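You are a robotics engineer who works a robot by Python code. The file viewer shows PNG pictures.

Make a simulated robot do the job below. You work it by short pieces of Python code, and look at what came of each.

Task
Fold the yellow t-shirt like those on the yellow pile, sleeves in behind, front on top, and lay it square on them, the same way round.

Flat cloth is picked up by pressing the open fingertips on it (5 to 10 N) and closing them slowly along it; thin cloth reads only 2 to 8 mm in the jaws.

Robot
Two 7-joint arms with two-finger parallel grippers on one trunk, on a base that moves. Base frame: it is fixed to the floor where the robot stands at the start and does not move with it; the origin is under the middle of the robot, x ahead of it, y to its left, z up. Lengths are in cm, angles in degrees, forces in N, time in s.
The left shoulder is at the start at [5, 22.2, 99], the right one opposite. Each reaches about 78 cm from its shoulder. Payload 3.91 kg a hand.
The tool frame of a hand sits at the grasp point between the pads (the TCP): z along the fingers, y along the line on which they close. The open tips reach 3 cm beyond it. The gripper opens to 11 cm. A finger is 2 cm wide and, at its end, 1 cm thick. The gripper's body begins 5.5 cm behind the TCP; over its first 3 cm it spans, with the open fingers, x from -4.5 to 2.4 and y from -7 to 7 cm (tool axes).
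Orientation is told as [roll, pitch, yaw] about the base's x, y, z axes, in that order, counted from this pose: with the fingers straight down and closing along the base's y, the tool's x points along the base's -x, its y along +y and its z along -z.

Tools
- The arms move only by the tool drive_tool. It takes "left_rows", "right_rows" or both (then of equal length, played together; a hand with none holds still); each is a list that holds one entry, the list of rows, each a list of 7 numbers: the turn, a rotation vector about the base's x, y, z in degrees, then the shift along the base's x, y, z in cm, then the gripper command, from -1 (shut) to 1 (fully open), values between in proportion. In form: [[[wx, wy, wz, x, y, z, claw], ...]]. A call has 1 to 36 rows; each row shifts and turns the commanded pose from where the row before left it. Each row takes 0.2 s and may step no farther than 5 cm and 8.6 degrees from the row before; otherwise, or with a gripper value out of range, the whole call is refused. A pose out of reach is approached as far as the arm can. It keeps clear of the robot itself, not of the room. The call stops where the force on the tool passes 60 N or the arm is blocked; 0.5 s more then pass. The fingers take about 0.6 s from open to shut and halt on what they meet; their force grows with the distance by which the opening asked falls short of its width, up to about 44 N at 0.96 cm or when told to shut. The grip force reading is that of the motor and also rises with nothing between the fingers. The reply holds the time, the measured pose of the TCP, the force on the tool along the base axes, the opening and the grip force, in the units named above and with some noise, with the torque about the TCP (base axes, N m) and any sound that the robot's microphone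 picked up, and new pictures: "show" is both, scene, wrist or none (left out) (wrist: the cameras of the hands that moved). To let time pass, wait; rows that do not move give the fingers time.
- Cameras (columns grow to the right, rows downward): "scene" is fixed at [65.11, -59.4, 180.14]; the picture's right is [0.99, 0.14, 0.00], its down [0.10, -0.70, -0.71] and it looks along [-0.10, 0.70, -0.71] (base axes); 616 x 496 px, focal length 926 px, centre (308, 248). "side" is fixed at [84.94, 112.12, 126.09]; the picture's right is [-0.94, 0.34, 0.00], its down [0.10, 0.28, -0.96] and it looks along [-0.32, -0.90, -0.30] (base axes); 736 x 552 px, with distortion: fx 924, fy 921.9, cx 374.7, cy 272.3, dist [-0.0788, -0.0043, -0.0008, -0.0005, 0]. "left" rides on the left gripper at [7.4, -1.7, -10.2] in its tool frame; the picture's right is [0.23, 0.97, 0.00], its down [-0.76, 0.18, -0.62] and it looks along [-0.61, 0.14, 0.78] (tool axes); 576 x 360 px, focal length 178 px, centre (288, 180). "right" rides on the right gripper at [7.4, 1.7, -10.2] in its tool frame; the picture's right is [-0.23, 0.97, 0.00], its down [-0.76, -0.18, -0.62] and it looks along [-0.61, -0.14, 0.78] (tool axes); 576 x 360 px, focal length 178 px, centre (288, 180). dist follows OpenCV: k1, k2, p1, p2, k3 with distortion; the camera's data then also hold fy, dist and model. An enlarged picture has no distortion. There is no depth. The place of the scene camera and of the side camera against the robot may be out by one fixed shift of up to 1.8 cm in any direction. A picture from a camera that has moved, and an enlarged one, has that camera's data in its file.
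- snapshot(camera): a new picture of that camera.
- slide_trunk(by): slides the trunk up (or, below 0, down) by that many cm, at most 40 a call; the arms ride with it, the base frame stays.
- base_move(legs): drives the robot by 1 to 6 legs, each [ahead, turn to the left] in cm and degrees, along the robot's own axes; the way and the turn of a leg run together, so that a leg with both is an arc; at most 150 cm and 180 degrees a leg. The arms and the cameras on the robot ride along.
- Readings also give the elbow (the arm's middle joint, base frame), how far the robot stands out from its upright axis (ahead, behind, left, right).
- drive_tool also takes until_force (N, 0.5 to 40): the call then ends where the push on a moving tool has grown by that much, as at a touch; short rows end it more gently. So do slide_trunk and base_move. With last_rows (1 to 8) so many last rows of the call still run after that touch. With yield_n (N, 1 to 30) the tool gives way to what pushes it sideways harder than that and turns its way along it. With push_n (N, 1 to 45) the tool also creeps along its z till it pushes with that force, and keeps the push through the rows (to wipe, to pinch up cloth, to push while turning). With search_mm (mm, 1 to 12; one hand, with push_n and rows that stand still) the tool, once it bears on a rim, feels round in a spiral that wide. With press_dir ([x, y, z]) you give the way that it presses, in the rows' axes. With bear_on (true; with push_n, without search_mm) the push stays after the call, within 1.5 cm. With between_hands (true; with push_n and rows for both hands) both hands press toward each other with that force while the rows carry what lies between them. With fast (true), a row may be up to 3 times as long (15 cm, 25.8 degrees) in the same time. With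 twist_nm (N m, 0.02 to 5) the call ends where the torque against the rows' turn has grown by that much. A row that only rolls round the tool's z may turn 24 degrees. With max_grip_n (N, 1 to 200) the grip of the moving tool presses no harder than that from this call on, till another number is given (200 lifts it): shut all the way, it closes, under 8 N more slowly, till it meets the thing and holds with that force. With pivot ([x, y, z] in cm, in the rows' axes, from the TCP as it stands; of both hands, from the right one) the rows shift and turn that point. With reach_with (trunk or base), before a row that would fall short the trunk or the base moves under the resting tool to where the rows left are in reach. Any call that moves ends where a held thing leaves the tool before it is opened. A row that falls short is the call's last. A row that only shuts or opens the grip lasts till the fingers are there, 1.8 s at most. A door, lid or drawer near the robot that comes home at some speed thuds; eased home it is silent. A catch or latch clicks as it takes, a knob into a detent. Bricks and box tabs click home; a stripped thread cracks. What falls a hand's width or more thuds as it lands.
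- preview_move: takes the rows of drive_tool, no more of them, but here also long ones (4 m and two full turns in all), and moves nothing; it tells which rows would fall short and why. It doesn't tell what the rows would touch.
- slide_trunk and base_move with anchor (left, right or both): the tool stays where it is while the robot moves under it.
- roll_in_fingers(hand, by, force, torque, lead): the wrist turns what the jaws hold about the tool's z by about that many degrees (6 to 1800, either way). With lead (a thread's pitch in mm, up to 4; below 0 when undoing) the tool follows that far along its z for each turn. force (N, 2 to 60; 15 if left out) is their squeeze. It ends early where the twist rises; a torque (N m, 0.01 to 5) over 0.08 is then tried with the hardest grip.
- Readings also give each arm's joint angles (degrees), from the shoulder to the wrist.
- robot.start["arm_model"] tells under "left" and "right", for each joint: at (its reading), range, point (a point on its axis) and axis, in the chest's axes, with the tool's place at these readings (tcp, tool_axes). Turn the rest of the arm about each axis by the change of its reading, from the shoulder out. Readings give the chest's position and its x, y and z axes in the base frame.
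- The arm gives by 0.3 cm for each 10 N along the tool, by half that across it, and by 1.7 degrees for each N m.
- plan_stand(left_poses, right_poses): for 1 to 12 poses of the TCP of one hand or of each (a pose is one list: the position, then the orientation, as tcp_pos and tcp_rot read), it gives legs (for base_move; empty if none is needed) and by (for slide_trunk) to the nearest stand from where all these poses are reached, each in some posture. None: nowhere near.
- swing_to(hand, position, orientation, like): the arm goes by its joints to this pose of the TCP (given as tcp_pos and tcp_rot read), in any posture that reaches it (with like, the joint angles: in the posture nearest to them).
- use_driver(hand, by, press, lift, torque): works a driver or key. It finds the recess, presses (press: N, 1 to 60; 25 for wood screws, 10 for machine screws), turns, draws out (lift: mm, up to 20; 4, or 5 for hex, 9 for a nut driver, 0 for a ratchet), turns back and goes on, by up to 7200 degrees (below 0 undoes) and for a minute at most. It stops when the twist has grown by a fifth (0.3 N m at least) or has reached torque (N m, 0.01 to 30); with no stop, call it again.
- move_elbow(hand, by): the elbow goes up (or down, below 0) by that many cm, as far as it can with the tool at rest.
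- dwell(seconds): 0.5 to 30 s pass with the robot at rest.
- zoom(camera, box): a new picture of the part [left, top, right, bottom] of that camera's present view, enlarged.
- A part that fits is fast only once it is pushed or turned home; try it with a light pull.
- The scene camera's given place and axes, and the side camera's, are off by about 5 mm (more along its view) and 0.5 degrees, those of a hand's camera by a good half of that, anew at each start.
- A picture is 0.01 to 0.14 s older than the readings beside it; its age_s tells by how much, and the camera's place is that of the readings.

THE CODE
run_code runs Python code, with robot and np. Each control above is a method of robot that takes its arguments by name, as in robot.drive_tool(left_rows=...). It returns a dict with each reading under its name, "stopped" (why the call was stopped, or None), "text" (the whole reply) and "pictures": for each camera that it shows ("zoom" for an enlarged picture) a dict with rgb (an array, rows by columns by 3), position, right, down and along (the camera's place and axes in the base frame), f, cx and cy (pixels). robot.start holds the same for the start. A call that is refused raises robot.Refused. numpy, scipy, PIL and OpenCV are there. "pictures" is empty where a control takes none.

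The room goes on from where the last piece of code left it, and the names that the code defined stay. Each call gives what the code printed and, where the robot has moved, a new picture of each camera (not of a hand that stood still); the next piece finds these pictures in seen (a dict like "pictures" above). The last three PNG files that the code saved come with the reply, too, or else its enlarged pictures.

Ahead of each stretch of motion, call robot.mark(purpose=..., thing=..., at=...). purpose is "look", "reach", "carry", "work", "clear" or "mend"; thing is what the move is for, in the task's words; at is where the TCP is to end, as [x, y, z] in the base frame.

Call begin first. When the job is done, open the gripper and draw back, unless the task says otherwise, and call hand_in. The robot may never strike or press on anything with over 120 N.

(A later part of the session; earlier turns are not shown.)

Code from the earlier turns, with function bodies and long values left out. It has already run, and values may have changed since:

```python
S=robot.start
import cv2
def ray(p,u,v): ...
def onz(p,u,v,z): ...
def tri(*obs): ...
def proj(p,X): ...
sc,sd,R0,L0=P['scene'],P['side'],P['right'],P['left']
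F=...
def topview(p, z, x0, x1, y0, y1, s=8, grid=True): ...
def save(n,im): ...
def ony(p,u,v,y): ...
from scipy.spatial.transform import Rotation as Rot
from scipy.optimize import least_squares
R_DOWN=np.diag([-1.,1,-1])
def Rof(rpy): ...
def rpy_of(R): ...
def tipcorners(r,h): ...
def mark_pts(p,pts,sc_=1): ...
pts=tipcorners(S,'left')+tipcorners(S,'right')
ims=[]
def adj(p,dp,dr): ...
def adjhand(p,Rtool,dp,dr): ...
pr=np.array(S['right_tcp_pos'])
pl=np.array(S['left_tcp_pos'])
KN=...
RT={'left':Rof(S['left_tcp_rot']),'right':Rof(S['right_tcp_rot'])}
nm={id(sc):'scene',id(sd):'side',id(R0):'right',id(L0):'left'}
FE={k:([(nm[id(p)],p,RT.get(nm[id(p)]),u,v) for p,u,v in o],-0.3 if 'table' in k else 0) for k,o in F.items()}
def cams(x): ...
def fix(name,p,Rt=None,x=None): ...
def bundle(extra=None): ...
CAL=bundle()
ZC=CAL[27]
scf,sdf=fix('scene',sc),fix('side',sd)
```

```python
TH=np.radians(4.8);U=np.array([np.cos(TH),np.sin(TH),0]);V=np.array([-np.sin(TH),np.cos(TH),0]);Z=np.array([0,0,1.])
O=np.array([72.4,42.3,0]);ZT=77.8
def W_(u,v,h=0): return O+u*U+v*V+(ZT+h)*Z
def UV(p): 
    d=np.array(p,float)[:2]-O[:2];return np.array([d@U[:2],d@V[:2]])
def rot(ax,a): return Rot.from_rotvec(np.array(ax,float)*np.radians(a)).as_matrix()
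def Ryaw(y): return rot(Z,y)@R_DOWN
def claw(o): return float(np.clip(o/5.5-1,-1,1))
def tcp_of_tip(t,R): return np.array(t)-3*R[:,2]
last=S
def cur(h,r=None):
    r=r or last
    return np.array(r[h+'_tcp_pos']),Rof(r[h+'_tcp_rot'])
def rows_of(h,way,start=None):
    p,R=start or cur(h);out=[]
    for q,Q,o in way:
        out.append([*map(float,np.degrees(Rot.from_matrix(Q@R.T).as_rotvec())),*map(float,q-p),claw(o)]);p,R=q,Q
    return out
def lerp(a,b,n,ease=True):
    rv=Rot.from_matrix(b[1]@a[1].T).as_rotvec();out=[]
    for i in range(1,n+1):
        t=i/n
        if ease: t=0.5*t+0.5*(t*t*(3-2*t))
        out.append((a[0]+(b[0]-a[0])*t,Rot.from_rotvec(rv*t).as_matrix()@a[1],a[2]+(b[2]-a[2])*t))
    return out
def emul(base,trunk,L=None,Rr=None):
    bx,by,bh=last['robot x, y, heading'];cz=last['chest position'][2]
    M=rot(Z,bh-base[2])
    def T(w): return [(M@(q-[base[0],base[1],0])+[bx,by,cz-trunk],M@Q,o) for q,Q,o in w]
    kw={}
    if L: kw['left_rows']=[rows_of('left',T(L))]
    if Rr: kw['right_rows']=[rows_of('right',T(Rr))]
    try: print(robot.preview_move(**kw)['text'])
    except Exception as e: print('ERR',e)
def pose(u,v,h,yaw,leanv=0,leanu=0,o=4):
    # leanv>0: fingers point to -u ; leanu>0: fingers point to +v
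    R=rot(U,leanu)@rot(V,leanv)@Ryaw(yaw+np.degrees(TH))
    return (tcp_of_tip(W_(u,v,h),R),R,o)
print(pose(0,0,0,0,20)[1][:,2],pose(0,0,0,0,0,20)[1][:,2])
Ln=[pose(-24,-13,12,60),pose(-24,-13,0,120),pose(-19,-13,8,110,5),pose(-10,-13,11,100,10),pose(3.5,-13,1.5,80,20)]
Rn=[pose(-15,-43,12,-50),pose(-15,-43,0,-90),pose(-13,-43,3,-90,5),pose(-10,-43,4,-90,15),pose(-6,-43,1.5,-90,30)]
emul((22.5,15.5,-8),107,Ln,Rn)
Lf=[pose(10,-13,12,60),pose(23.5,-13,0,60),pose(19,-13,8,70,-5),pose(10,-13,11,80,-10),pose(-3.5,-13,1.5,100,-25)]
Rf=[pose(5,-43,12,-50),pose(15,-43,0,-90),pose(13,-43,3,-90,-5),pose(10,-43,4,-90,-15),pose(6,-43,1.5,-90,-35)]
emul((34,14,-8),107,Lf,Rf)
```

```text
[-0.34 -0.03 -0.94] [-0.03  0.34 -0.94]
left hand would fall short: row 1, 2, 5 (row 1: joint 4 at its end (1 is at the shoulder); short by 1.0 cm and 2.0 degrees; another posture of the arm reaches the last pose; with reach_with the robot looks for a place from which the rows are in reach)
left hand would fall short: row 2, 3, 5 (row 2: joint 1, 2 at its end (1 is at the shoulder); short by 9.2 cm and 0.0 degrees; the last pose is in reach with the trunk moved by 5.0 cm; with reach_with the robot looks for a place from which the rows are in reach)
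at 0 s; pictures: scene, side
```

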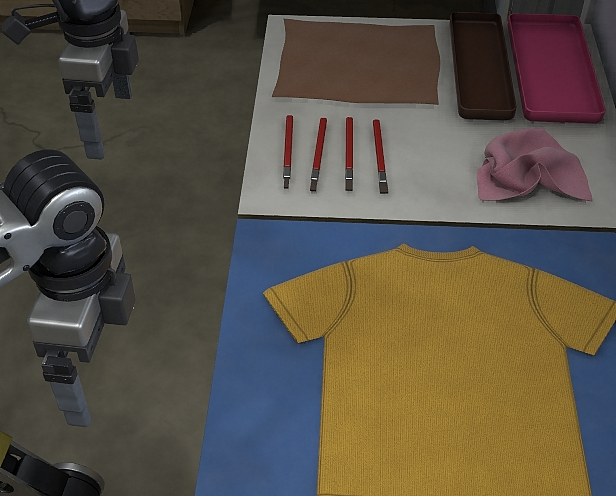

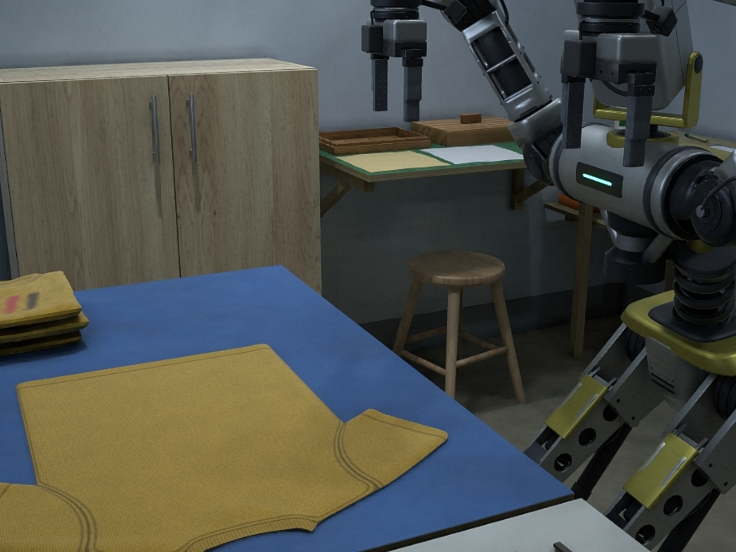

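```python
AM=S['arm_model']
def fk(h,q):
    m=AM[h];R=np.eye(3);t=np.zeros(3);pts=[]
    for i in range(7):
        a=np.array(m['axis'][i]);a=a/np.linalg.norm(a);p=np.array(m['point'][i])
        pts.append(R@p+t)
        Ri=rot(a,q[i]-m['at'][i]);t=t+R@(p-Ri@p);R=R@Ri
    return R@np.array(m['tcp'])+t,R@np.array(m['tool_axes']).T,pts
def tochest(base,trunk,p,R):
    M=rot(Z,-base[2]);return M@(p-[base[0],base[1],trunk]),M@R
def ik(h,base,trunk,p,R,q0,wq=0.002):
    pc,Rc=tochest(base,trunk,p,R);lo,hi=np.array(AM[h]['range']).T;lo=lo+2;hi=hi-2
    q0=np.clip(q0,lo+.01,hi-.01)
    def f(q):
        a,B,_=fk(h,q)
        return np.r_[a-pc,np.degrees(Rot.from_matrix(B@Rc.T).as_rotvec())*0.5,(q-q0)*wq]
    s=least_squares(f,q0,bounds=(lo,hi),max_nfev=60)
    pts=fk(h,s.x)[2];M=rot(Z,base[2])
    return s.x,np.linalg.norm(s.fun[:6]),[M@x+[base[0],base[1],trunk] for x in pts]
def track(h,base,trunk,way,q0):
    for p,R,o in way:
        q0,e,pts=ik(h,base,trunk,p,R,np.array(q0,float));print(h,q0.round(0),'err %.2f'%e,'elbow',pts[3].round(0),'wrist',pts[5].round(0))
    return q0
for q0 in ([2,137,32,102,-34,103,-147],[60,60,-70,110,0,80,0],[90,40,-100,110,0,80,0]):
    q=track('left',(22.5,15.5,-8),107,Ln,q0);print()
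    track('left',(34,14,-8),107,Lf,q);print('--')
q=track('right',(22.5,15.5,-8),107,Rn,S['right_joint angles']);track('right',(34,14,-8),107,Rf,q)
```

```text
left [-31. 145.  43. 142. -59.  55. -31.] err 0.90 elbow [ 47.  51. 128.] wrist [ 51.  27. 112.]
left [ -63.  145.   42.  142. -101.   53.   54.] err 0.36 elbow [ 56.  49. 117.] wrist [ 50.  27. 100.]
left [-55. 134.  53. 132. -73.  67.  17.] err 0.00 elbow [ 52.  54. 118.] wrist [ 56.  28. 108.]
left [-60. 136.  59. 108. -63.  79. -14.] err 0.00 elbow [ 53.  53. 117.] wrist [ 67.  29. 110.]
left [-64. 145.  39.  82. -47.  68. -62.] err 7.95 elbow [ 56.  49. 117.] wrist [ 77.  35. 104.]

left [-50. 144.  41.  96. -59.  67. -68.] err 0.00 elbow [ 64.  49. 122.] wrist [ 83.  30. 112.]
left [-64. 145.  36.  80. -59.  52. -82.] err 7.85 elbow [ 67.  48. 117.] wrist [ 89.  36. 103.]
left [-64. 145.  48.  80. -67.  66. -64.] err 1.13 elbow [ 67.  48. 117.] wrist [ 89.  32. 108.]
left [-50. 138.  44. 107. -75.  63. -35.] err 0.00 elbow [ 63.  51. 121.] wrist [ 80.  30. 110.]
left [ -64.  139.   40.  142. -128.   66.   41.] err 1.29 elbow [ 66.  51. 116.] wrist [62. 28. 99.]
--
left [ 84.  48. -70. 142. -79. 103. -13.] err 0.91 elbow [ 54.  55. 105.] wrist [ 51.  27. 112.]
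left [  59.   51.  -78.  142. -112.   97.   41.] err 0.36 elbow [51. 56. 97.] wrist [ 50.  27. 100.]
left [ 70.  51. -67. 132. -89. 104.  23.] err 0.00 elbow [ 53.  56. 101.] wrist [ 56.  28. 108.]
left [ 75.  45. -65. 108. -85. 110.  -5.] err 0.00 elbow [ 55.  53. 102.] wrist [ 67.  29. 110.]
left [ 76.  25. -74.  50. -94. 106. -62.] err 0.00 elbow [ 59.  44. 101.] wrist [ 84.  30. 100.]

left [ 80.  46. -67.  96. -95. 106. -59.] err 0.00 elbow [ 66.  52. 104.] wrist [ 83.  30. 112.]
left [  77.   26.  -75.   46. -105.   88.  -88.] err 0.00 elbow [ 70.  43. 101.] wrist [ 97.  31. 100.]
left [  80.   38.  -72.   76. -105.   96.  -63.] err 0.00 elbow [ 68.  49. 103.] wrist [ 91.  31. 108.]
left [  78.   50.  -68.  107. -103.  100.  -34.] err 0.00 elbow [ 65.  54. 104.] wrist [ 80.  30. 110.]
left [  44.   53.  -63.  142. -141.  103.    7.] err 1.29 elbow [59. 56. 94.] wrist [62. 28. 99.]
--
left [107.  51. -94. 142. -75.  87. -17.] err 0.91 elbow [ 53.  56. 113.] wrist [ 51.  27. 112.]
left [  83.   50. -103.  142. -107.   83.   46.] err 0.36 elbow [ 54.  55. 104.] wrist [ 50.  27. 100.]
left [ 92.  53. -91. 132. -83.  90.  22.] err 0.00 elbow [ 53.  57. 108.] wrist [ 56.  28. 108.]
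left [ 94.  48. -88. 108. -77.  97.  -7.] err 0.00 elbow [ 54.  55. 108.] wrist [ 67.  29. 110.]
left [ 83.  26. -91.  50. -80.  99. -63.] err 0.00 elbow [ 59.  44. 104.] wrist [ 84.  30. 100.]

left [ 93.  48. -85.  96. -87.  97. -59.] err 0.00 elbow [ 66.  53. 108.] wrist [ 83.  30. 112.]
left [ 82.  26. -90.  46. -93.  83. -87.] err 0.00 elbow [ 71.  43. 103.] wrist [ 97.  31. 100.]
left [ 90.  40. -88.  76. -95.  88. -61.] err 0.00 elbow [ 68.  49. 107.] wrist [ 91.  31. 108.]
left [ 92.  52. -86. 107. -96.  91. -33.] err 0.00 elbow [ 65.  55. 108.] wrist [ 80.  30. 110.]
left [  59.   56.  -80.  142. -137.   96.   14.] err 1.30 elbow [61. 57. 98.] wrist [62. 28. 99.]
--
right [ 141.   16. -145.  109.  -43.   52.  -92.] err 0.00 elbow [ 43. -17. 128.] wrist [ 61.  -2. 112.]
right [ 121.   16. -145.  108.  -65.   42.  -37.] err 0.00 elbow [ 49. -18. 121.] wrist [ 61.  -2. 100.]
right [ 120.   17. -139.   99.  -56.   55.  -47.] err 0.00 elbow [ 49. -18. 120.] wrist [ 65.  -1. 103.]
right [ 112.   12. -135.   78.  -47.   72.  -59.] err 0.00 elbow [ 51. -16. 117.] wrist [ 72.  -1. 103.]
right [  91.   -5. -134.   29.  -43.  101.  -77.] err 0.00 elbow [ 54.  -7. 106.] wrist [81. -0. 98.]
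right [ 117.   17. -120.   84.  -61.   73.  -87.] err 0.00 elbow [ 61. -20. 119.] wrist [ 81.  -0. 112.]
right [  94.   -1. -125.   40.  -60.   72.  -67.] err 0.00 elbow [ 66. -11. 108.] wrist [ 91.   1. 100.]
right [ 103.    7. -126.   62.  -63.   63.  -56.] err 0.00 elbow [ 65. -15. 113.] wrist [ 87.   0. 103.]
right [ 112.   14. -131.   86.  -76.   49.  -38.] err 0.00 elbow [ 62. -18. 117.] wrist [ 80.  -0. 103.]
right [ 103.   27. -125.  113. -132.   54.    3.] err 0.00 elbow [ 61. -24. 112.] wrist [69. -1. 97.]
at 0 s; pictures: none, as the robot has not moved
```

```python
def simlegs(s,legs):
    x,y,h=s;h=np.radians(h)
    for l,a in legs:
        a=np.radians(a);c=l*np.sinc(a/2/np.pi);x+=c*np.cos(h+a/2);y+=c*np.sin(h+a/2);h+=a
    return np.array([x,y,np.degrees(h)])
s0=last['robot x, y, heading'];goal=np.array([22,15.5,-5])
mk=lambda x:[[4,x[0]],[x[1],0],[4,goal[2]-s0[2]-x[0]]]
s=least_squares(lambda x:(simlegs(s0,mk(x))-goal)[:2],[40,19]);legs=[[float(a),float(b)] for a,b in mk(s.x)];print(legs)
def st(r):
    global last;last=r
    print('t',r['clock'],'stopped',r['stopped'],'base',r['robot x, y, heading'],'chest',r['chest position'])
    for h in('left','right'):
        p,R=cur(h,r);tip=p+3*R[:,2]
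        print(h,p,r[h+'_tcp_rot'],'tip uv',UV(tip),'z %.2f'%tip[2],'F',r[h+'_wrist_force'],'open',r[h+'_opening'],r[h+'_grasp_force'],'q',r[h+'_joint angles'],'el',r[h+'_elbow'])
    extra=[l for l in r['text'].split('\n') if not l.startswith(('left_','right_','clock','trunk travel','robot x','stands out','chest'))]
    if extra: print(extra)
    return r
robot.mark(purpose='reach',thing='near side of the yellow t-shirt',at=[49.6,27.3,81])
st(robot.base_move(legs=legs))
st(robot.slide_trunk(by=8))
```

```text
[[4.0, 41.00856829804155], [19.674456230232874, 0.0], [4.0, -46.108568298041554]]
t 5.7 stopped None base [22.27, 15.53, -6.2] chest [22.17, 15.33, 99.0]
left [ 54.51  39.47 111.04] [-0.1, -0.1, -6.1] tip uv [-18.06  -1.33] z 108.04 F [0.2, -2.7, 0.0] open 11.0 0.1 q [2.3, 137.5, 32.4, 102.1, -34.3, 103.4, -147.1] el [32.3, 56.0, 121.7]
right [ 60.33   2.06 111.12] [0.0, 0.1, -6.2] tip uv [-15.4  -39.09] z 108.12 F [-0.4, -0.6, 0.5] open 11.0 0.1 q [152.3, 16.6, -122.6, 77.5, -32.2, 98.6, -132.6] el [38.4, -15.7, 124.2]
t 7.2 stopped None base [22.28, 15.52, -6.2] chest [22.19, 15.32, 106.96]
left [ 54.54  39.46 118.97] [-0.1, 0.0, -6.1] tip uv [-18.04  -1.34] z 115.97 F [-2.0, -1.9, -0.8] open 11.0 0.0 q [2.4, 137.5, 32.3, 102.1, -34.2, 103.3, -147.1] el [32.3, 56.0, 129.7]
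right [ 60.38   1.99 119.03] [0.0, 0.1, -6.3] tip uv [-15.36 -39.16] z 116.03 F [0.7, 0.5, -0.8] open 11.0 0.0 q [152.2, 16.7, -122.5, 77.5, -32.3, 98.6, -132.6] el [38.4, -15.8, 132.1]
at 7 s; pictures: scene, right, left, side
```

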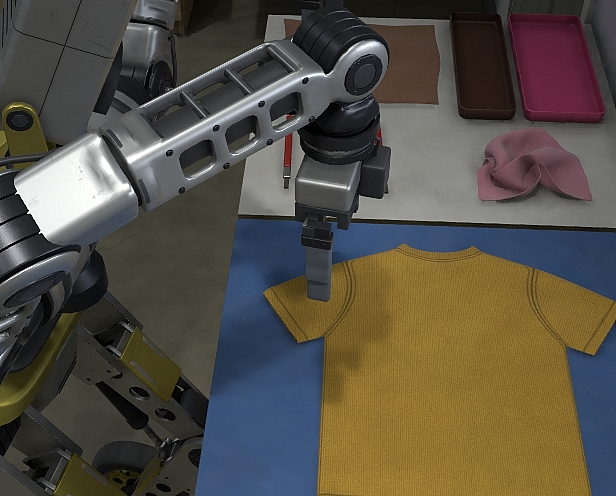

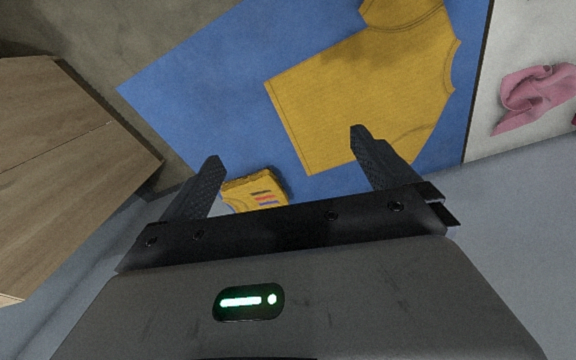

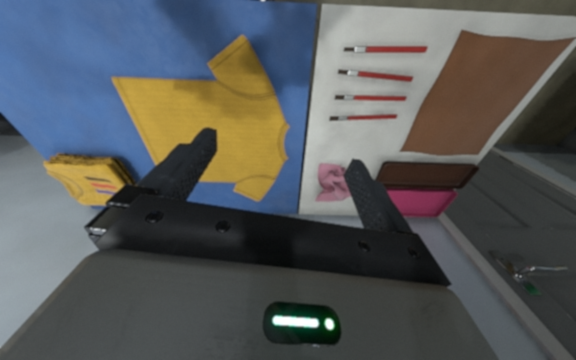

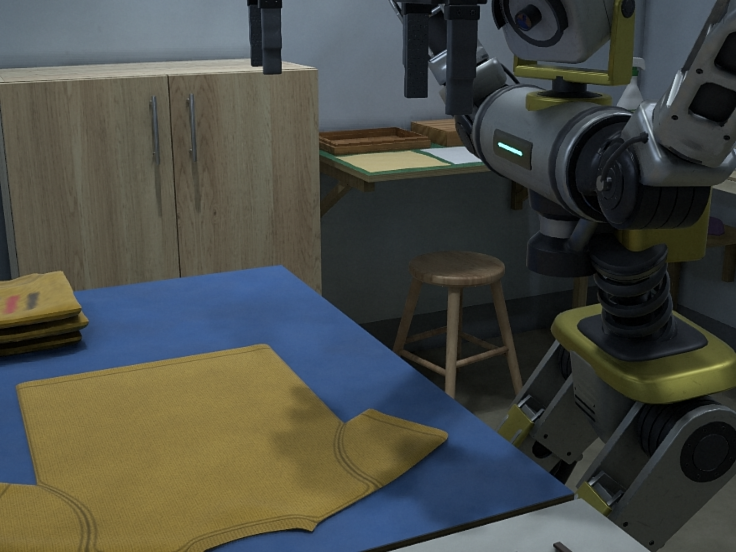

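```python
P1=dict(seen);RT1={h:cur(h)[1] for h in('left','right')}
zL1=robot.zoom(camera='left',box=[35,140,147,215])['pictures']['zoom']
zR1=robot.zoom(camera='right',box=[205,155,305,220])['pictures']['zoom']
zR1b=robot.zoom(camera='right',box=[240,0,500,190])['pictures']['zoom']
print(zL1['rgb'].shape,zR1['rgb'].shape)
save('a.png',cv2.resize(zL1['rgb'],None,fx=2,fy=2,interpolation=cv2.INTER_CUBIC))
save('b.png',cv2.resize(zR1['rgb'],None,fx=2,fy=2,interpolation=cv2.INTER_CUBIC))
save('c.png',topview(fix('right',zR1b,RT1['right']),ZC,40,105,-15,55,10))
```

```text
(360, 576, 3) (360, 576, 3)
at 7 s; pictures: a.png, b.png, c.png
```

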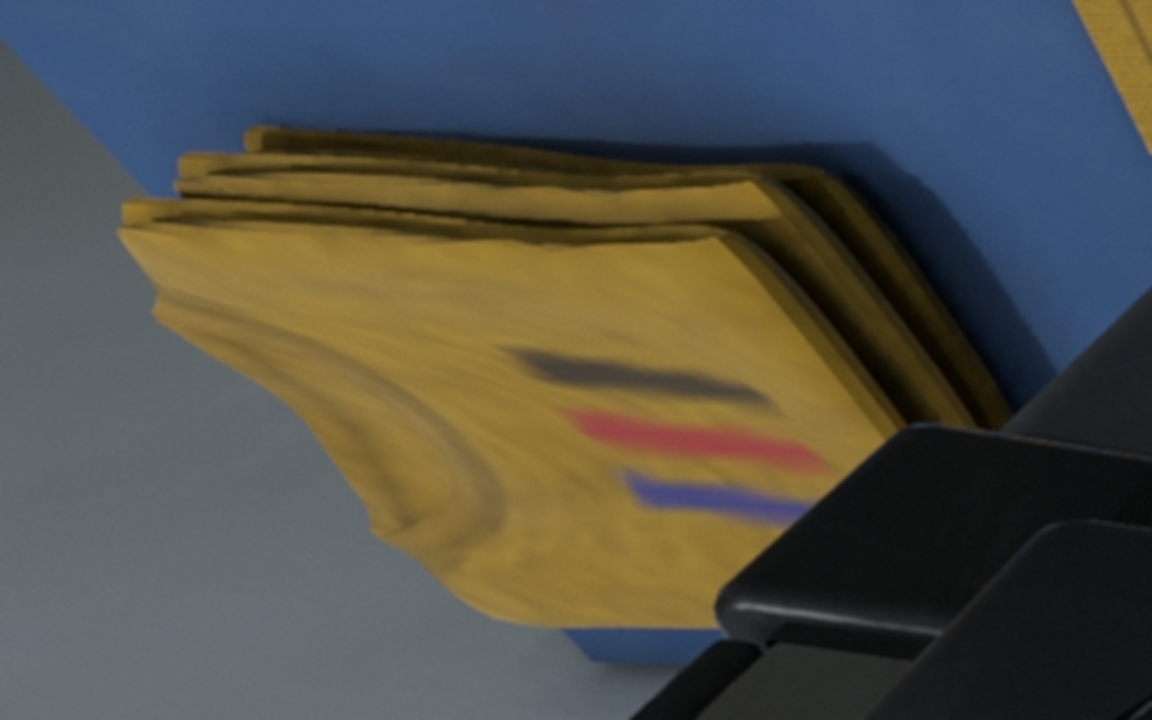

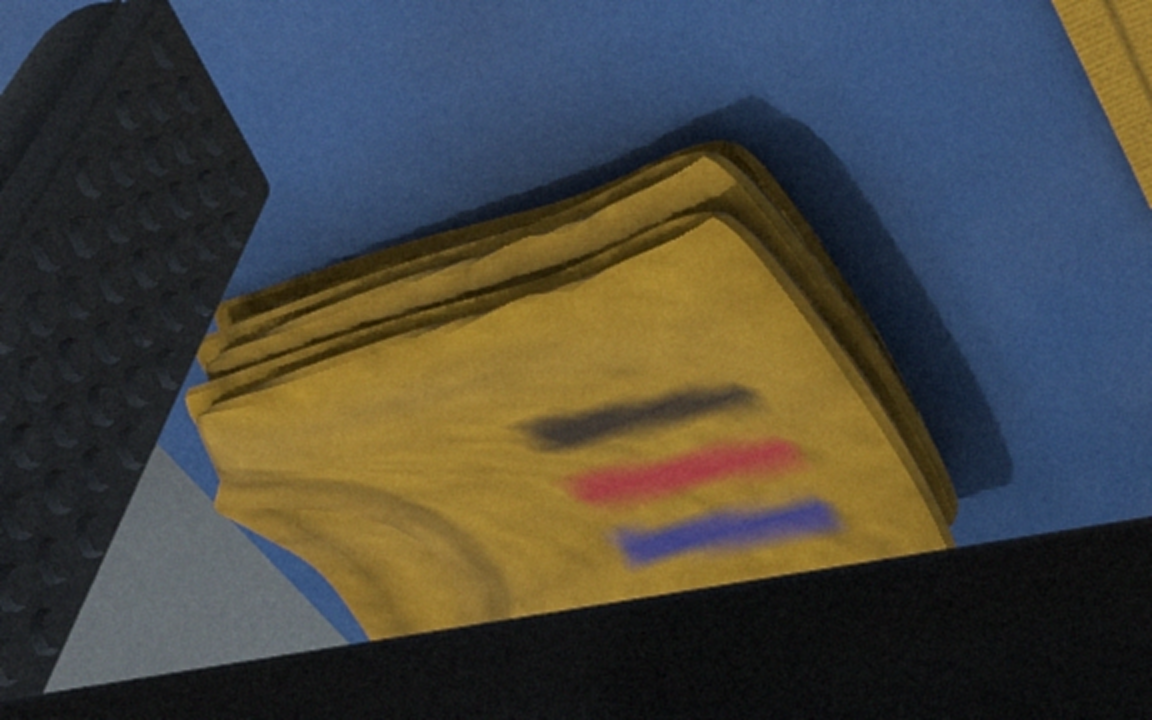

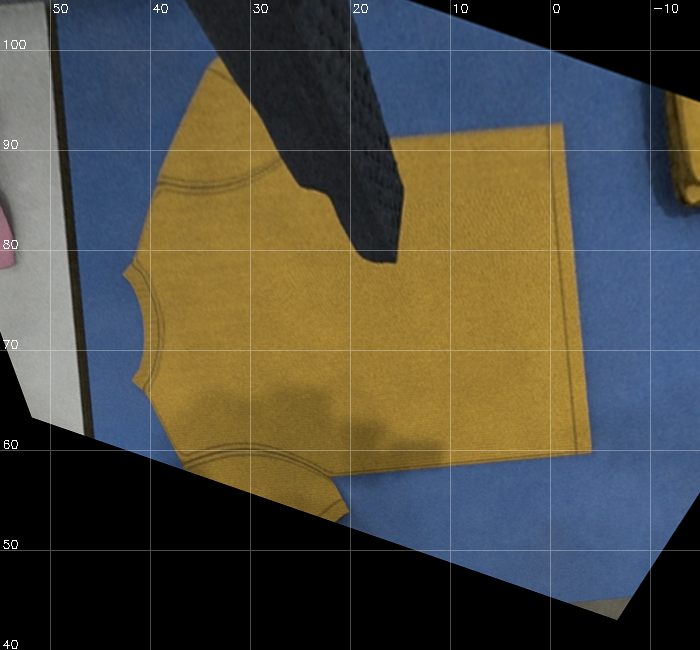

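```python
zLf=fix('left',zL1,RT1['left']);zRf=fix('right',zR1,RT1['right'])
zS=robot.zoom(camera='side',box=[0,255,120,365])['pictures']['zoom'];zSf=fix('side',zS)
PF={'fold near top':[(722,237),(714,217),(447,264)],'collar end near':[(120,232),(200,413),(355,80)],'neck near':[(154,314),(217,506),(215,92)],
'pink centre':[(692,442),(685,472),(103,245)],'grey centre':[(640,378),(640,416),(205,226)],'blue centre':[None,(728,532),None]}
for k,(a,b,c) in PF.items():
    o=[]
    if a:o.append((zLf,a[0]/2,a[1]/2))
    if b:o.append((zRf,b[0]/2,b[1]/2))
    if c:o.append((zSf,*c))
    if len(o)>1:
        X,e=tri(*o);print(k,X,UV(X),np.round(e,2))
save('a.png',np.hstack([topview(zLf,83.3,78,110,-42,-6,16),topview(zRf,83.3,78,110,-42,-6,16)]))
```

```text
fold near top [ 83.81 -12.75  83.52] [  6.77 -55.81] [0.09 0.08 0.04]
collar end near [ 85.56 -30.99  83.74] [  6.98 -74.14] [0.27 0.21 0.1 ]
neck near [ 89.68 -33.25  83.11] [ 10.9  -76.73] [0.23 0.16 0.1 ]
pink centre [ 92.81 -17.68  83.67] [ 15.32 -61.48] [0.27 0.11 0.19]
grey centre [ 90.06 -18.    83.72] [ 12.55 -61.57] [0.19 0.11 0.1 ]
at 7 s; pictures: a.png
```

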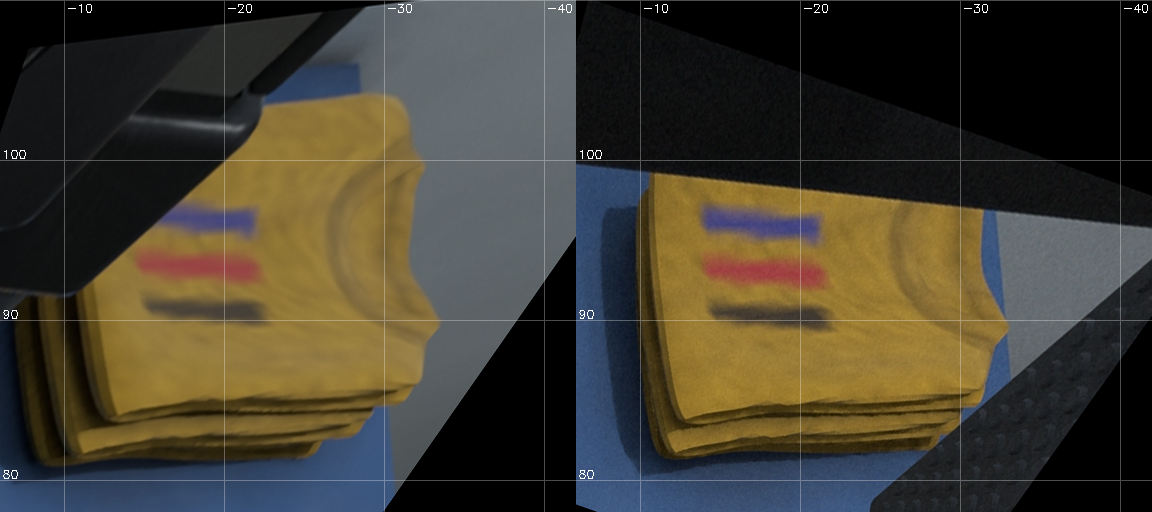

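```python
def drive(L=None,Rr=None,**kw):
    if L: kw['left_rows']=[rows_of('left',L)]
    if Rr: kw['right_rows']=[rows_of('right',Rr)]
    return st(robot.drive_tool(**kw))
def here(h): 
    p,R=cur(h);return (p,R,last[h+'_opening'])
nL=np.array([0.856,0.517]);EL=np.array([-26,-11.3])+3.2*np.array([0.517,-0.856])
cL=EL+1.3*nL   # opening 4.6: outer pad 1 cm outside the cuff, inner pad 3.6 inside
Lh=pose(cL[0]+0.8,cL[1],8,121,3,0,4.6)
q,e,pts=ik('left',last['robot x, y, heading'],107,Lh[0],Lh[1],np.array([88,52,-92,138,-90,88,35.]));print(q,e,pts[3],cL)
robot.mark(purpose='reach',thing='near sleeve and near hem corner of the yellow t-shirt',at=[float(x) for x in Lh[0]])
st(robot.swing_to(hand='left',position=[float(x) for x in Lh[0]],orientation=[float(x) for x in rpy_of(Lh[1])],like=[float(x) for x in q]))
Lh2=pose(cL[0]+0.3,cL[1],4,121,1,0,4.6);Rh=pose(-15.3,-43.3,4,-90,0,0,4.4)
drive(lerp(here('left'),Lh2,13),lerp(here('right'),Rh,13))
```

```text
[ 91.29  49.57 -89.36 138.02 -85.29  89.97  40.47] 0.0001294280478412419 [ 52.66  56.05 107.48] [-23.23 -13.37]
t 11.5 stopped None base [22.28, 15.52, -6.2] chest [22.17, 15.31, 107.18]
left [51.28 27.11 88.8 ] [2.6, -1.4, 126.0] tip uv [-22.47 -13.38] z 85.80 F [-0.3, -0.7, 0.0] open 11.0 0.0 q [90.1, 50.1, -88.6, 138.1, -86.0, 90.3, 40.1] el [52.3, 56.1, 107.3]
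right [ 60.36   2.03 119.09] [0.0, 0.1, -6.3] tip uv [-15.37 -39.12] z 116.09 F [-0.5, 0.2, -0.2] open 11.0 0.1 q [152.0, 16.8, -122.3, 77.8, -32.5, 98.4, -132.4] el [38.5, -15.8, 132.3]
t 14.7 stopped None base [22.28, 15.53, -6.2] chest [22.17, 15.32, 107.01]
left [50.72 27.1  84.78] [0.8, -0.4, 125.6] tip uv [-22.92 -13.34] z 81.78 F [-1.0, -2.1, 0.8] open 4.61 0.0 q [85.2, 49.7, -93.5, 140.0, -96.6, 87.6, 42.2] el [52.4, 55.9, 105.2]
right [60.74 -2.07 84.82] [0.0, -0.1, -85.2] tip uv [-15.33 -43.24] z 81.82 F [0.4, 0.6, -0.1] open 4.39 0.0 q [114.6, 31.7, -126.4, 111.0, -76.9, 62.3, -31.6] el [47.4, -24.1, 116.8]
["left joints allow a turn about the tool's z of: [210.0, -130.0]", "right joints allow a turn about the tool's z of: [210.0, -140.0]"]
at 15 s; pictures: scene, right, left, side
```

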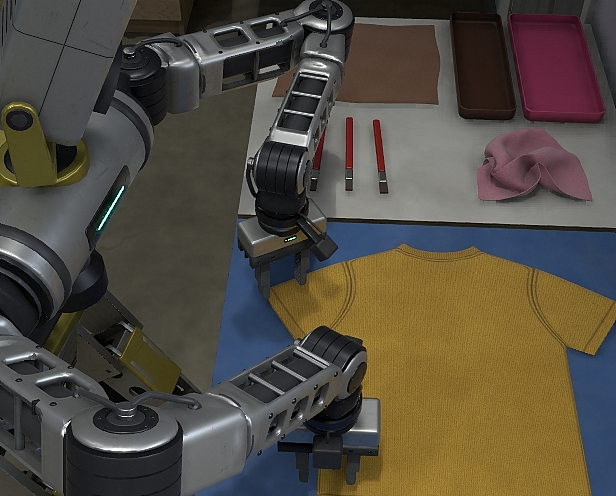

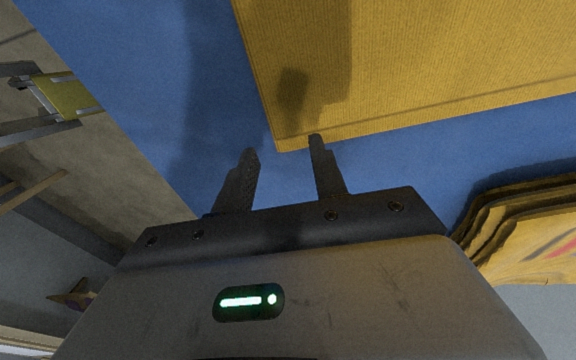

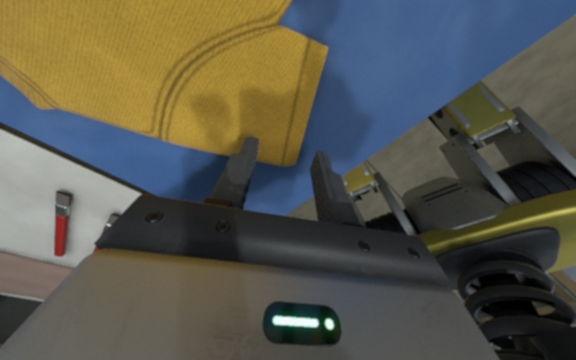

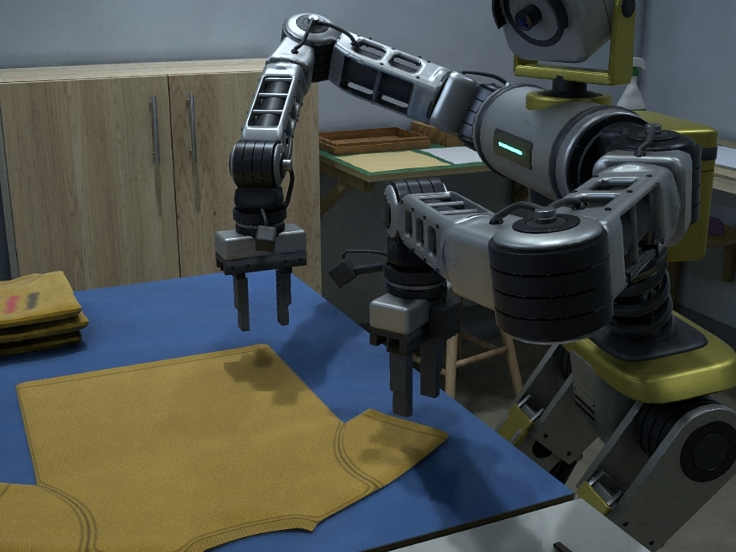

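```python
def uvview(p,z,u0,u1,v0,v1,s=20,step=5,pts=None):
    # up = +u (far), left = +v (collar)
    vs=np.arange(v1,v0,-1/s);us=np.arange(u1,u0,-1/s)
    Vv,Uu=np.meshgrid(vs,us)
    X=O+Uu.reshape(-1,1)*U+Vv.reshape(-1,1)*V+z*Z
    uv=proj(p,X).astype(np.float32);uv[((X-p['position'])@p['along'])<1]=-10
    im=np.ascontiguousarray(cv2.remap(p['rgb'],uv[:,0].reshape(Uu.shape),uv[:,1].reshape(Uu.shape),cv2.INTER_CUBIC))
    ov=im.copy()
    for u in range(int(np.ceil(u0/step))*step,int(u1)+1,step):
        r=int((u1-u)*s);cv2.line(ov,(0,r),(im.shape[1],r),(255,255,255),1)
        for m in(im,ov):cv2.putText(m,str(u),(2,r-2),0,0.4,(255,255,255),1)
    for v in range(int(np.ceil(v0/step))*step,int(v1)+1,step):
        c=int((v1-v)*s);cv2.line(ov,(c,0),(c,im.shape[0]),(255,255,255),1)
        for m in(im,ov):cv2.putText(m,str(v),(c+2,12),0,0.4,(255,255,255),1)
    im=cv2.addWeighted(im,0.7,ov,0.3,0)
    for q in (pts or []):
        a=UV(q);cv2.circle(im,(int((v1-a[1])*s),int((u1-a[0])*s)),2,(255,0,0),-1)
    return im
def hand(h,box=None):
    p=robot.zoom(camera=h,box=box)['pictures']['zoom'] if box else robot.snapshot(camera=h)['pictures'][h]
    return fix(h,p,cur(h)[1])
P2=dict(seen);RT2={h:cur(h)[1] for h in('left','right')}
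hl,hr=fix('left',P2['left'],RT2['left']),fix('right',P2['right'],RT2['right'])
for n,o in [('cuff A',[(hl,295,165),(fix('left',P1['left'],RT1['left']),243,34),(sdf,448,434)]),('cuff B',[(hl,329,47),(fix('left',P1['left'],RT1['left']),207,64),(sdf,370,409)]),('hem',[(hr,277,152),(fix('right',P1['right'],RT1['right']),263,82),(sdf,267,344)])]:
    X,e=tri(*o);print(n,X,UV(X),e)
save('a.png',np.hstack([uvview(hl,ZC,-30,-10,-25,-3,25,pts=tipcorners(last,'left')),uvview(hr,ZC,-25,-5,-50,-30,25,pts=tipcorners(last,'right'))]))
```

```text
cuff A [47.43 28.71 78.29] [-26.02 -11.45] [0.10624864233722639, 0.07203370969301869, 0.04576064503685173]
cuff B [53.85 20.12 78.54] [-20.34 -20.55] [0.09735941509634748, 0.30814821902536227, 0.31564032547863285]
hem [59.72 -4.04 78.26] [-16.51 -45.12] [0.15532907468648566, 0.07734562260965223, 0.19551365976555676]
at 15 s; pictures: a.png
```

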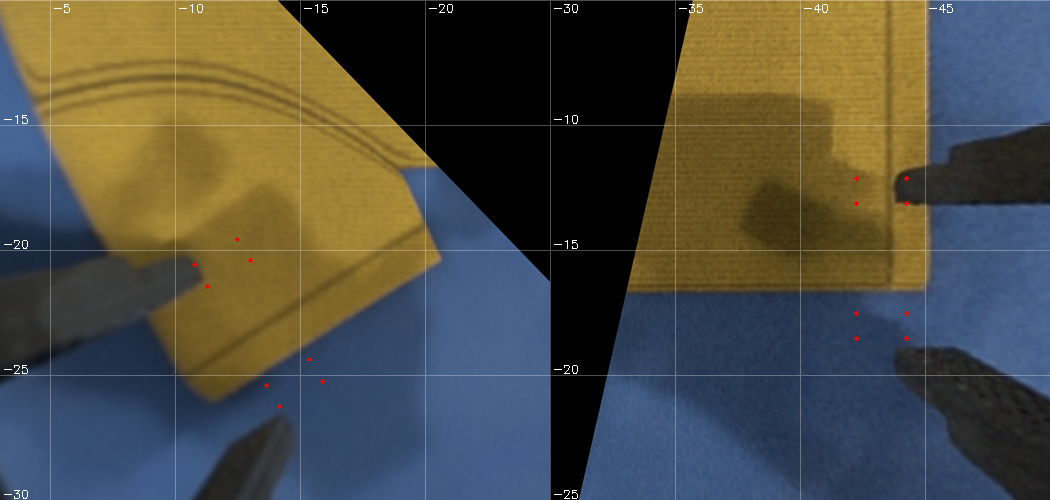

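```python
Lg=pose(cL[0],cL[1],0.9,121,0,0,4.6);Rg=pose(-15.3,-43.2,0.9,-90,0,0,4.4)
robot.mark(purpose='reach',thing='near sleeve and near hem corner of the yellow t-shirt',at=[float(x) for x in Lg[0]])
drive(lerp(here('left'),Lg,4),lerp(here('right'),Rg,4))
def still(o,n): return [[[0,0,0,0,0,0,claw(o)]]*n]
st(robot.drive_tool(left_rows=still(4.6,6),right_rows=still(4.4,6),push_n=7))
z=robot.zoom(camera='left',box=[210,80,370,200]);z=robot.zoom(camera='right',box=[210,80,370,200]);z=robot.zoom(camera='side',box=[330,380,470,485])
```

```text
t 16.0 stopped None base [22.28, 15.52, -6.2] chest [22.17, 15.32, 107.0]
left [50.42 27.08 81.7 ] [0.3, -0.3, 125.6] tip uv [-23.2  -13.32] z 78.70 F [-1.3, -1.6, 1.1] open 4.61 0.1 q [82.7, 49.0, -98.9, 139.4, -103.7, 84.3, 43.3] el [52.5, 55.7, 104.0]
right [60.78 -2.11 81.69] [0.0, -0.1, -85.2] tip uv [-15.3  -43.29] z 78.69 F [-1.8, 1.6, 0.7] open 4.39 0.0 q [108.7, 31.9, -125.5, 109.9, -82.5, 61.4, -29.8] el [48.2, -24.2, 114.3]
["left joints allow a turn about the tool's z of: [220.0, -130.0]", "right joints allow a turn about the tool's z of: [210.0, -140.0]"]
t 17.5 stopped None base [22.28, 15.52, -6.2] chest [22.12, 15.32, 107.01]
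left [50.43 27.08 81.26] [0.0, -0.1, 125.7] tip uv [-23.17 -13.32] z 78.26 F [-1.0, -1.7, 4.6] open 4.61 0.5 q [82.0, 48.8, -99.4, 139.3, -105.1, 84.1, 43.5] el [52.5, 55.6, 103.8]
right [60.8  -2.05 81.12] [0.3, -0.2, -85.2] tip uv [-15.25 -43.23] z 78.12 F [-2.2, 0.3, 7.1] open 4.37 0.1 q [108.0, 31.5, -125.8, 109.7, -83.5, 60.7, -29.3] el [48.4, -24.1, 114.0]
["left joints allow a turn about the tool's z of: [220.0, -130.0]", "right joints allow a turn about the tool's z of: [210.0, -140.0]"]
at 18 s; pictures: scene, right, left, side, 036_zoom.png, 037_zoom.png, 038_zoom.png
```

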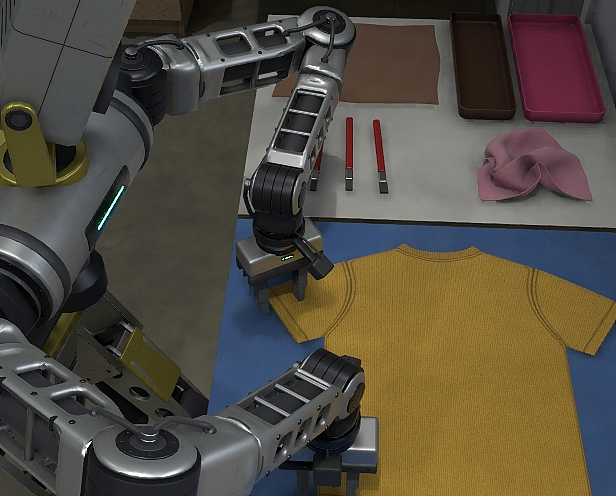

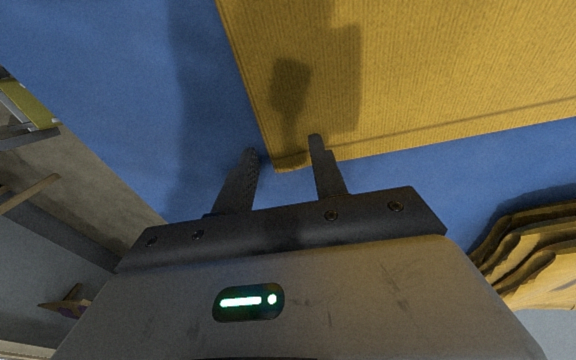

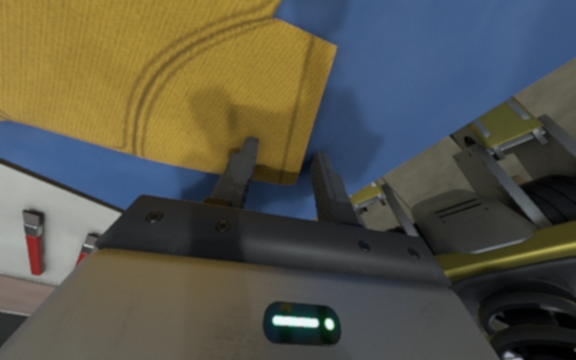

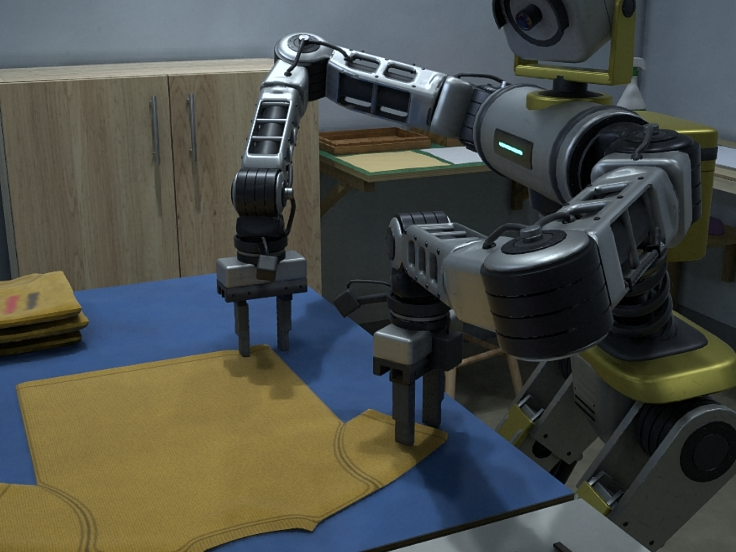

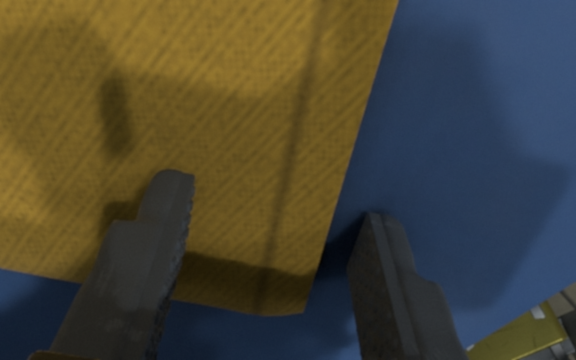

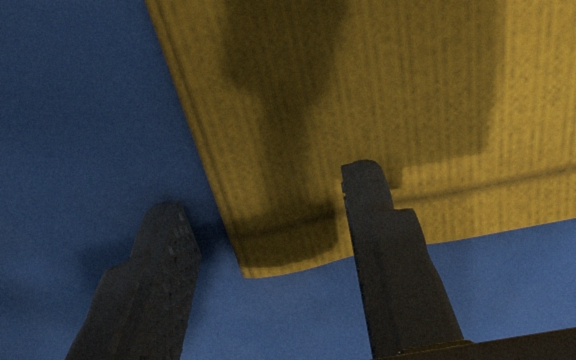

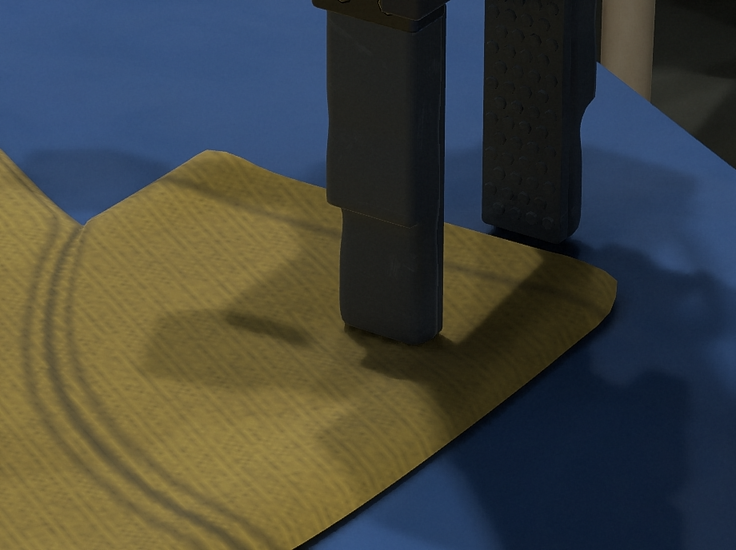

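```python
def pinch_rows(n_in,o0,o1,n,tilt=0,keep=1.0,pre=2):
    # n_in: horizontal unit vector from the outer to the inner finger; the inner finger stays (keep=1)
    n_in=np.array(n_in,float);ax=np.cross(n_in,Z);rows=[]
    for i in range(pre):
        a=np.radians(tilt/pre);arm=3*Z-n_in*o0/2
        rows.append([*map(float,ax*tilt/pre),*map(float,np.cross(ax*a,arm)),claw(o0)])
    for i in range(1,n+1):
        rows.append([0,0,0,*map(float,n_in*keep*(o0-o1)/2/n),claw(o0+(o1-o0)*i/n)])
    return rows
nLw=nL[0]*U+nL[1]*V
print(rot(np.cross(U,Z),3)@(-U))  # outer side must go down
robot.mark(purpose='work',thing='pinch the near sleeve and near hem corner',at=[52,28.3,81.1])
st(robot.drive_tool(left_rows=[pinch_rows(nLw,4.6,2.0,8,3,pre=3)],right_rows=[pinch_rows(U,4.4,2.0,8,3,pre=3)],push_n=7))
z=robot.zoom(camera='left',box=[210,80,370,200]);z=robot.zoom(camera='right',box=[210,80,370,200]);z=robot.zoom(camera='side',box=[330,380,470,485])
```

```text
[-1.   -0.08 -0.05]
t 20.2 stopped None base [22.27, 15.52, -6.2] chest [22.08, 15.31, 107.0]
left [51.23 27.66 81.15] [-3.1, -0.2, 125.7] tip uv [-22.19 -12.72] z 78.15 F [-4.0, -2.8, 8.3] open 1.96 0.0 q [82.4, 48.6, -100.1, 139.1, -107.4, 85.9, 43.8] el [52.6, 55.5, 103.8]
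right [61.79 -1.94 81.06] [3.3, 0.0, -85.1] tip uv [-14.1 -43.2] z 78.06 F [-4.3, -0.9, 6.6] open 2.0 0.1 q [107.8, 31.5, -125.8, 109.5, -86.5, 59.1, -28.0] el [48.4, -24.1, 113.9]
["left joints allow a turn about the tool's z of: [220.0, -130.0]", "right joints allow a turn about the tool's z of: [200.0, -140.0]"]
at 20 s; pictures: scene, right, left, side, 041_zoom.png, 042_zoom.png, 043_zoom.png
```

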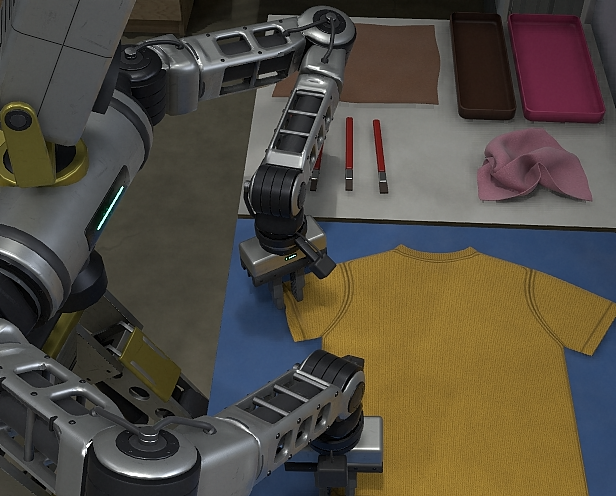

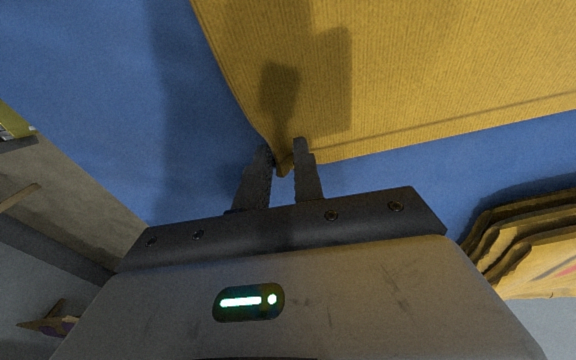

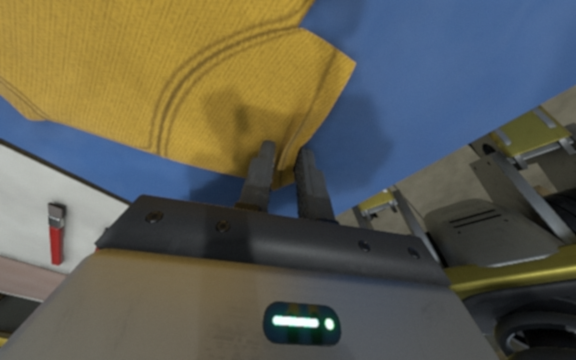

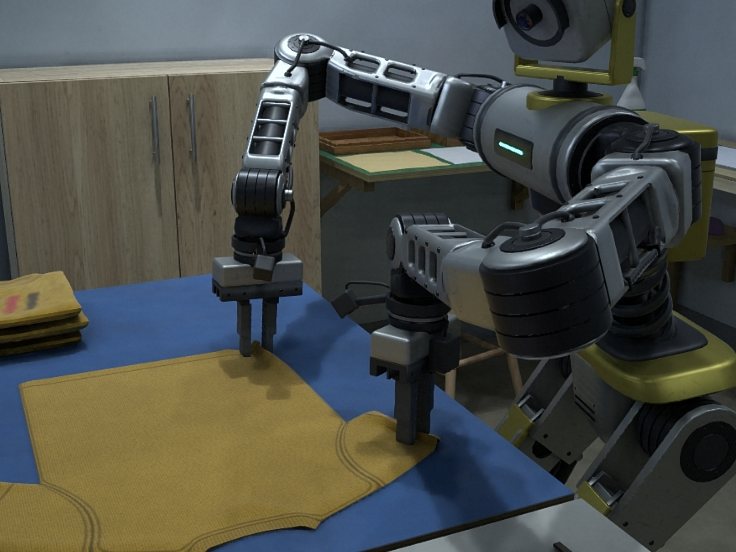

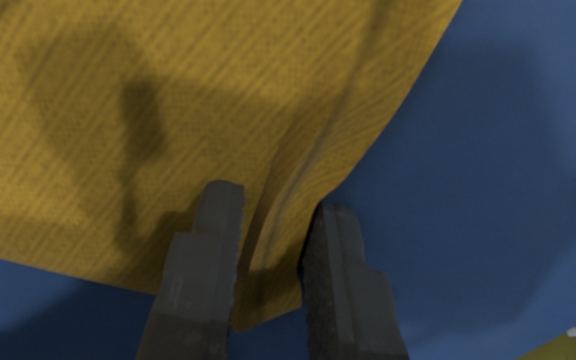

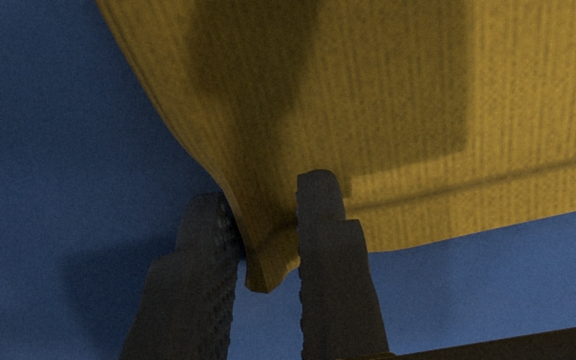

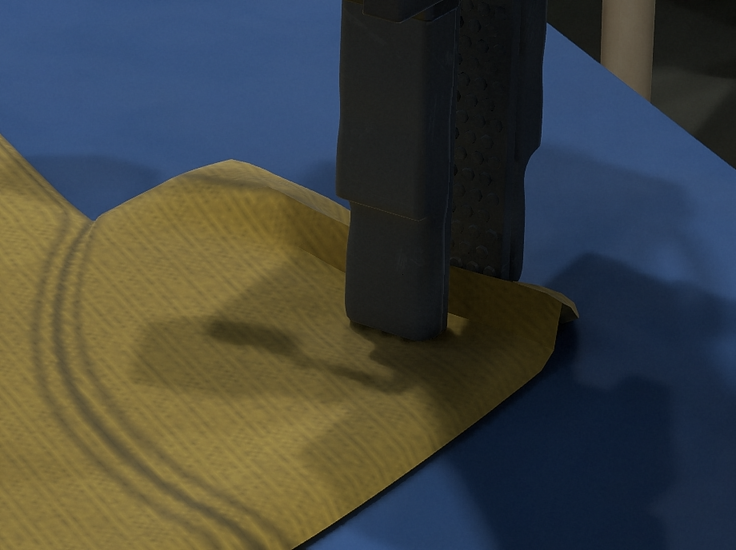

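```python
rl=pinch_rows(nLw,2.0,0,6,0,keep=0.7,pre=0)+[[0,0,0,0,0,0,-1]]*2
rr=pinch_rows(U,2.0,0,6,0,keep=0.7,pre=0)+[[0,0,0,0,0,0,-1]]*2
st(robot.drive_tool(left_rows=[rl],right_rows=[rr],push_n=6))
z=robot.zoom(camera='left',box=[210,80,370,200]);z=robot.zoom(camera='right',box=[210,80,370,200])
def scene(): return fix('scene',robot.snapshot(camera='scene')['pictures']['scene'])
def side(): return fix('side',robot.snapshot(camera='side')['pictures']['side'])
save('a.png',np.hstack([uvview(scene(),ZC,-30,30,-50,5,11),uvview(side(),ZC,-30,30,-50,5,11)]))
save('b.png',np.hstack([hand('left',[210,80,370,200])['rgb'],hand('right',[210,80,370,200])['rgb']]))
```

```text
t 22.1 stopped None base [22.28, 15.52, -6.2] chest [22.11, 15.31, 107.0]
left [51.77 28.09 81.22] [-3.1, -0.1, 125.9] tip uv [-21.61 -12.35] z 78.22 F [-3.3, -2.8, 5.2] open 0.34 36.2 q [82.6, 49.9, -99.9, 138.6, -107.1, 85.5, 42.2] el [52.2, 56.1, 104.0]
right [62.49 -1.91 81.1 ] [3.2, 0.1, -85.1] tip uv [-13.41 -43.22] z 78.10 F [-1.7, -0.6, 7.7] open 0.56 6.2 q [107.4, 31.1, -125.3, 107.8, -85.7, 59.4, -29.4] el [48.6, -23.9, 113.8]
["left joints allow a turn about the tool's z of: [220.0, -130.0]", "right joints allow a turn about the tool's z of: [200.0, -140.0]"]
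at 22 s; pictures: scene, right, left, side, a.png, b.png
```

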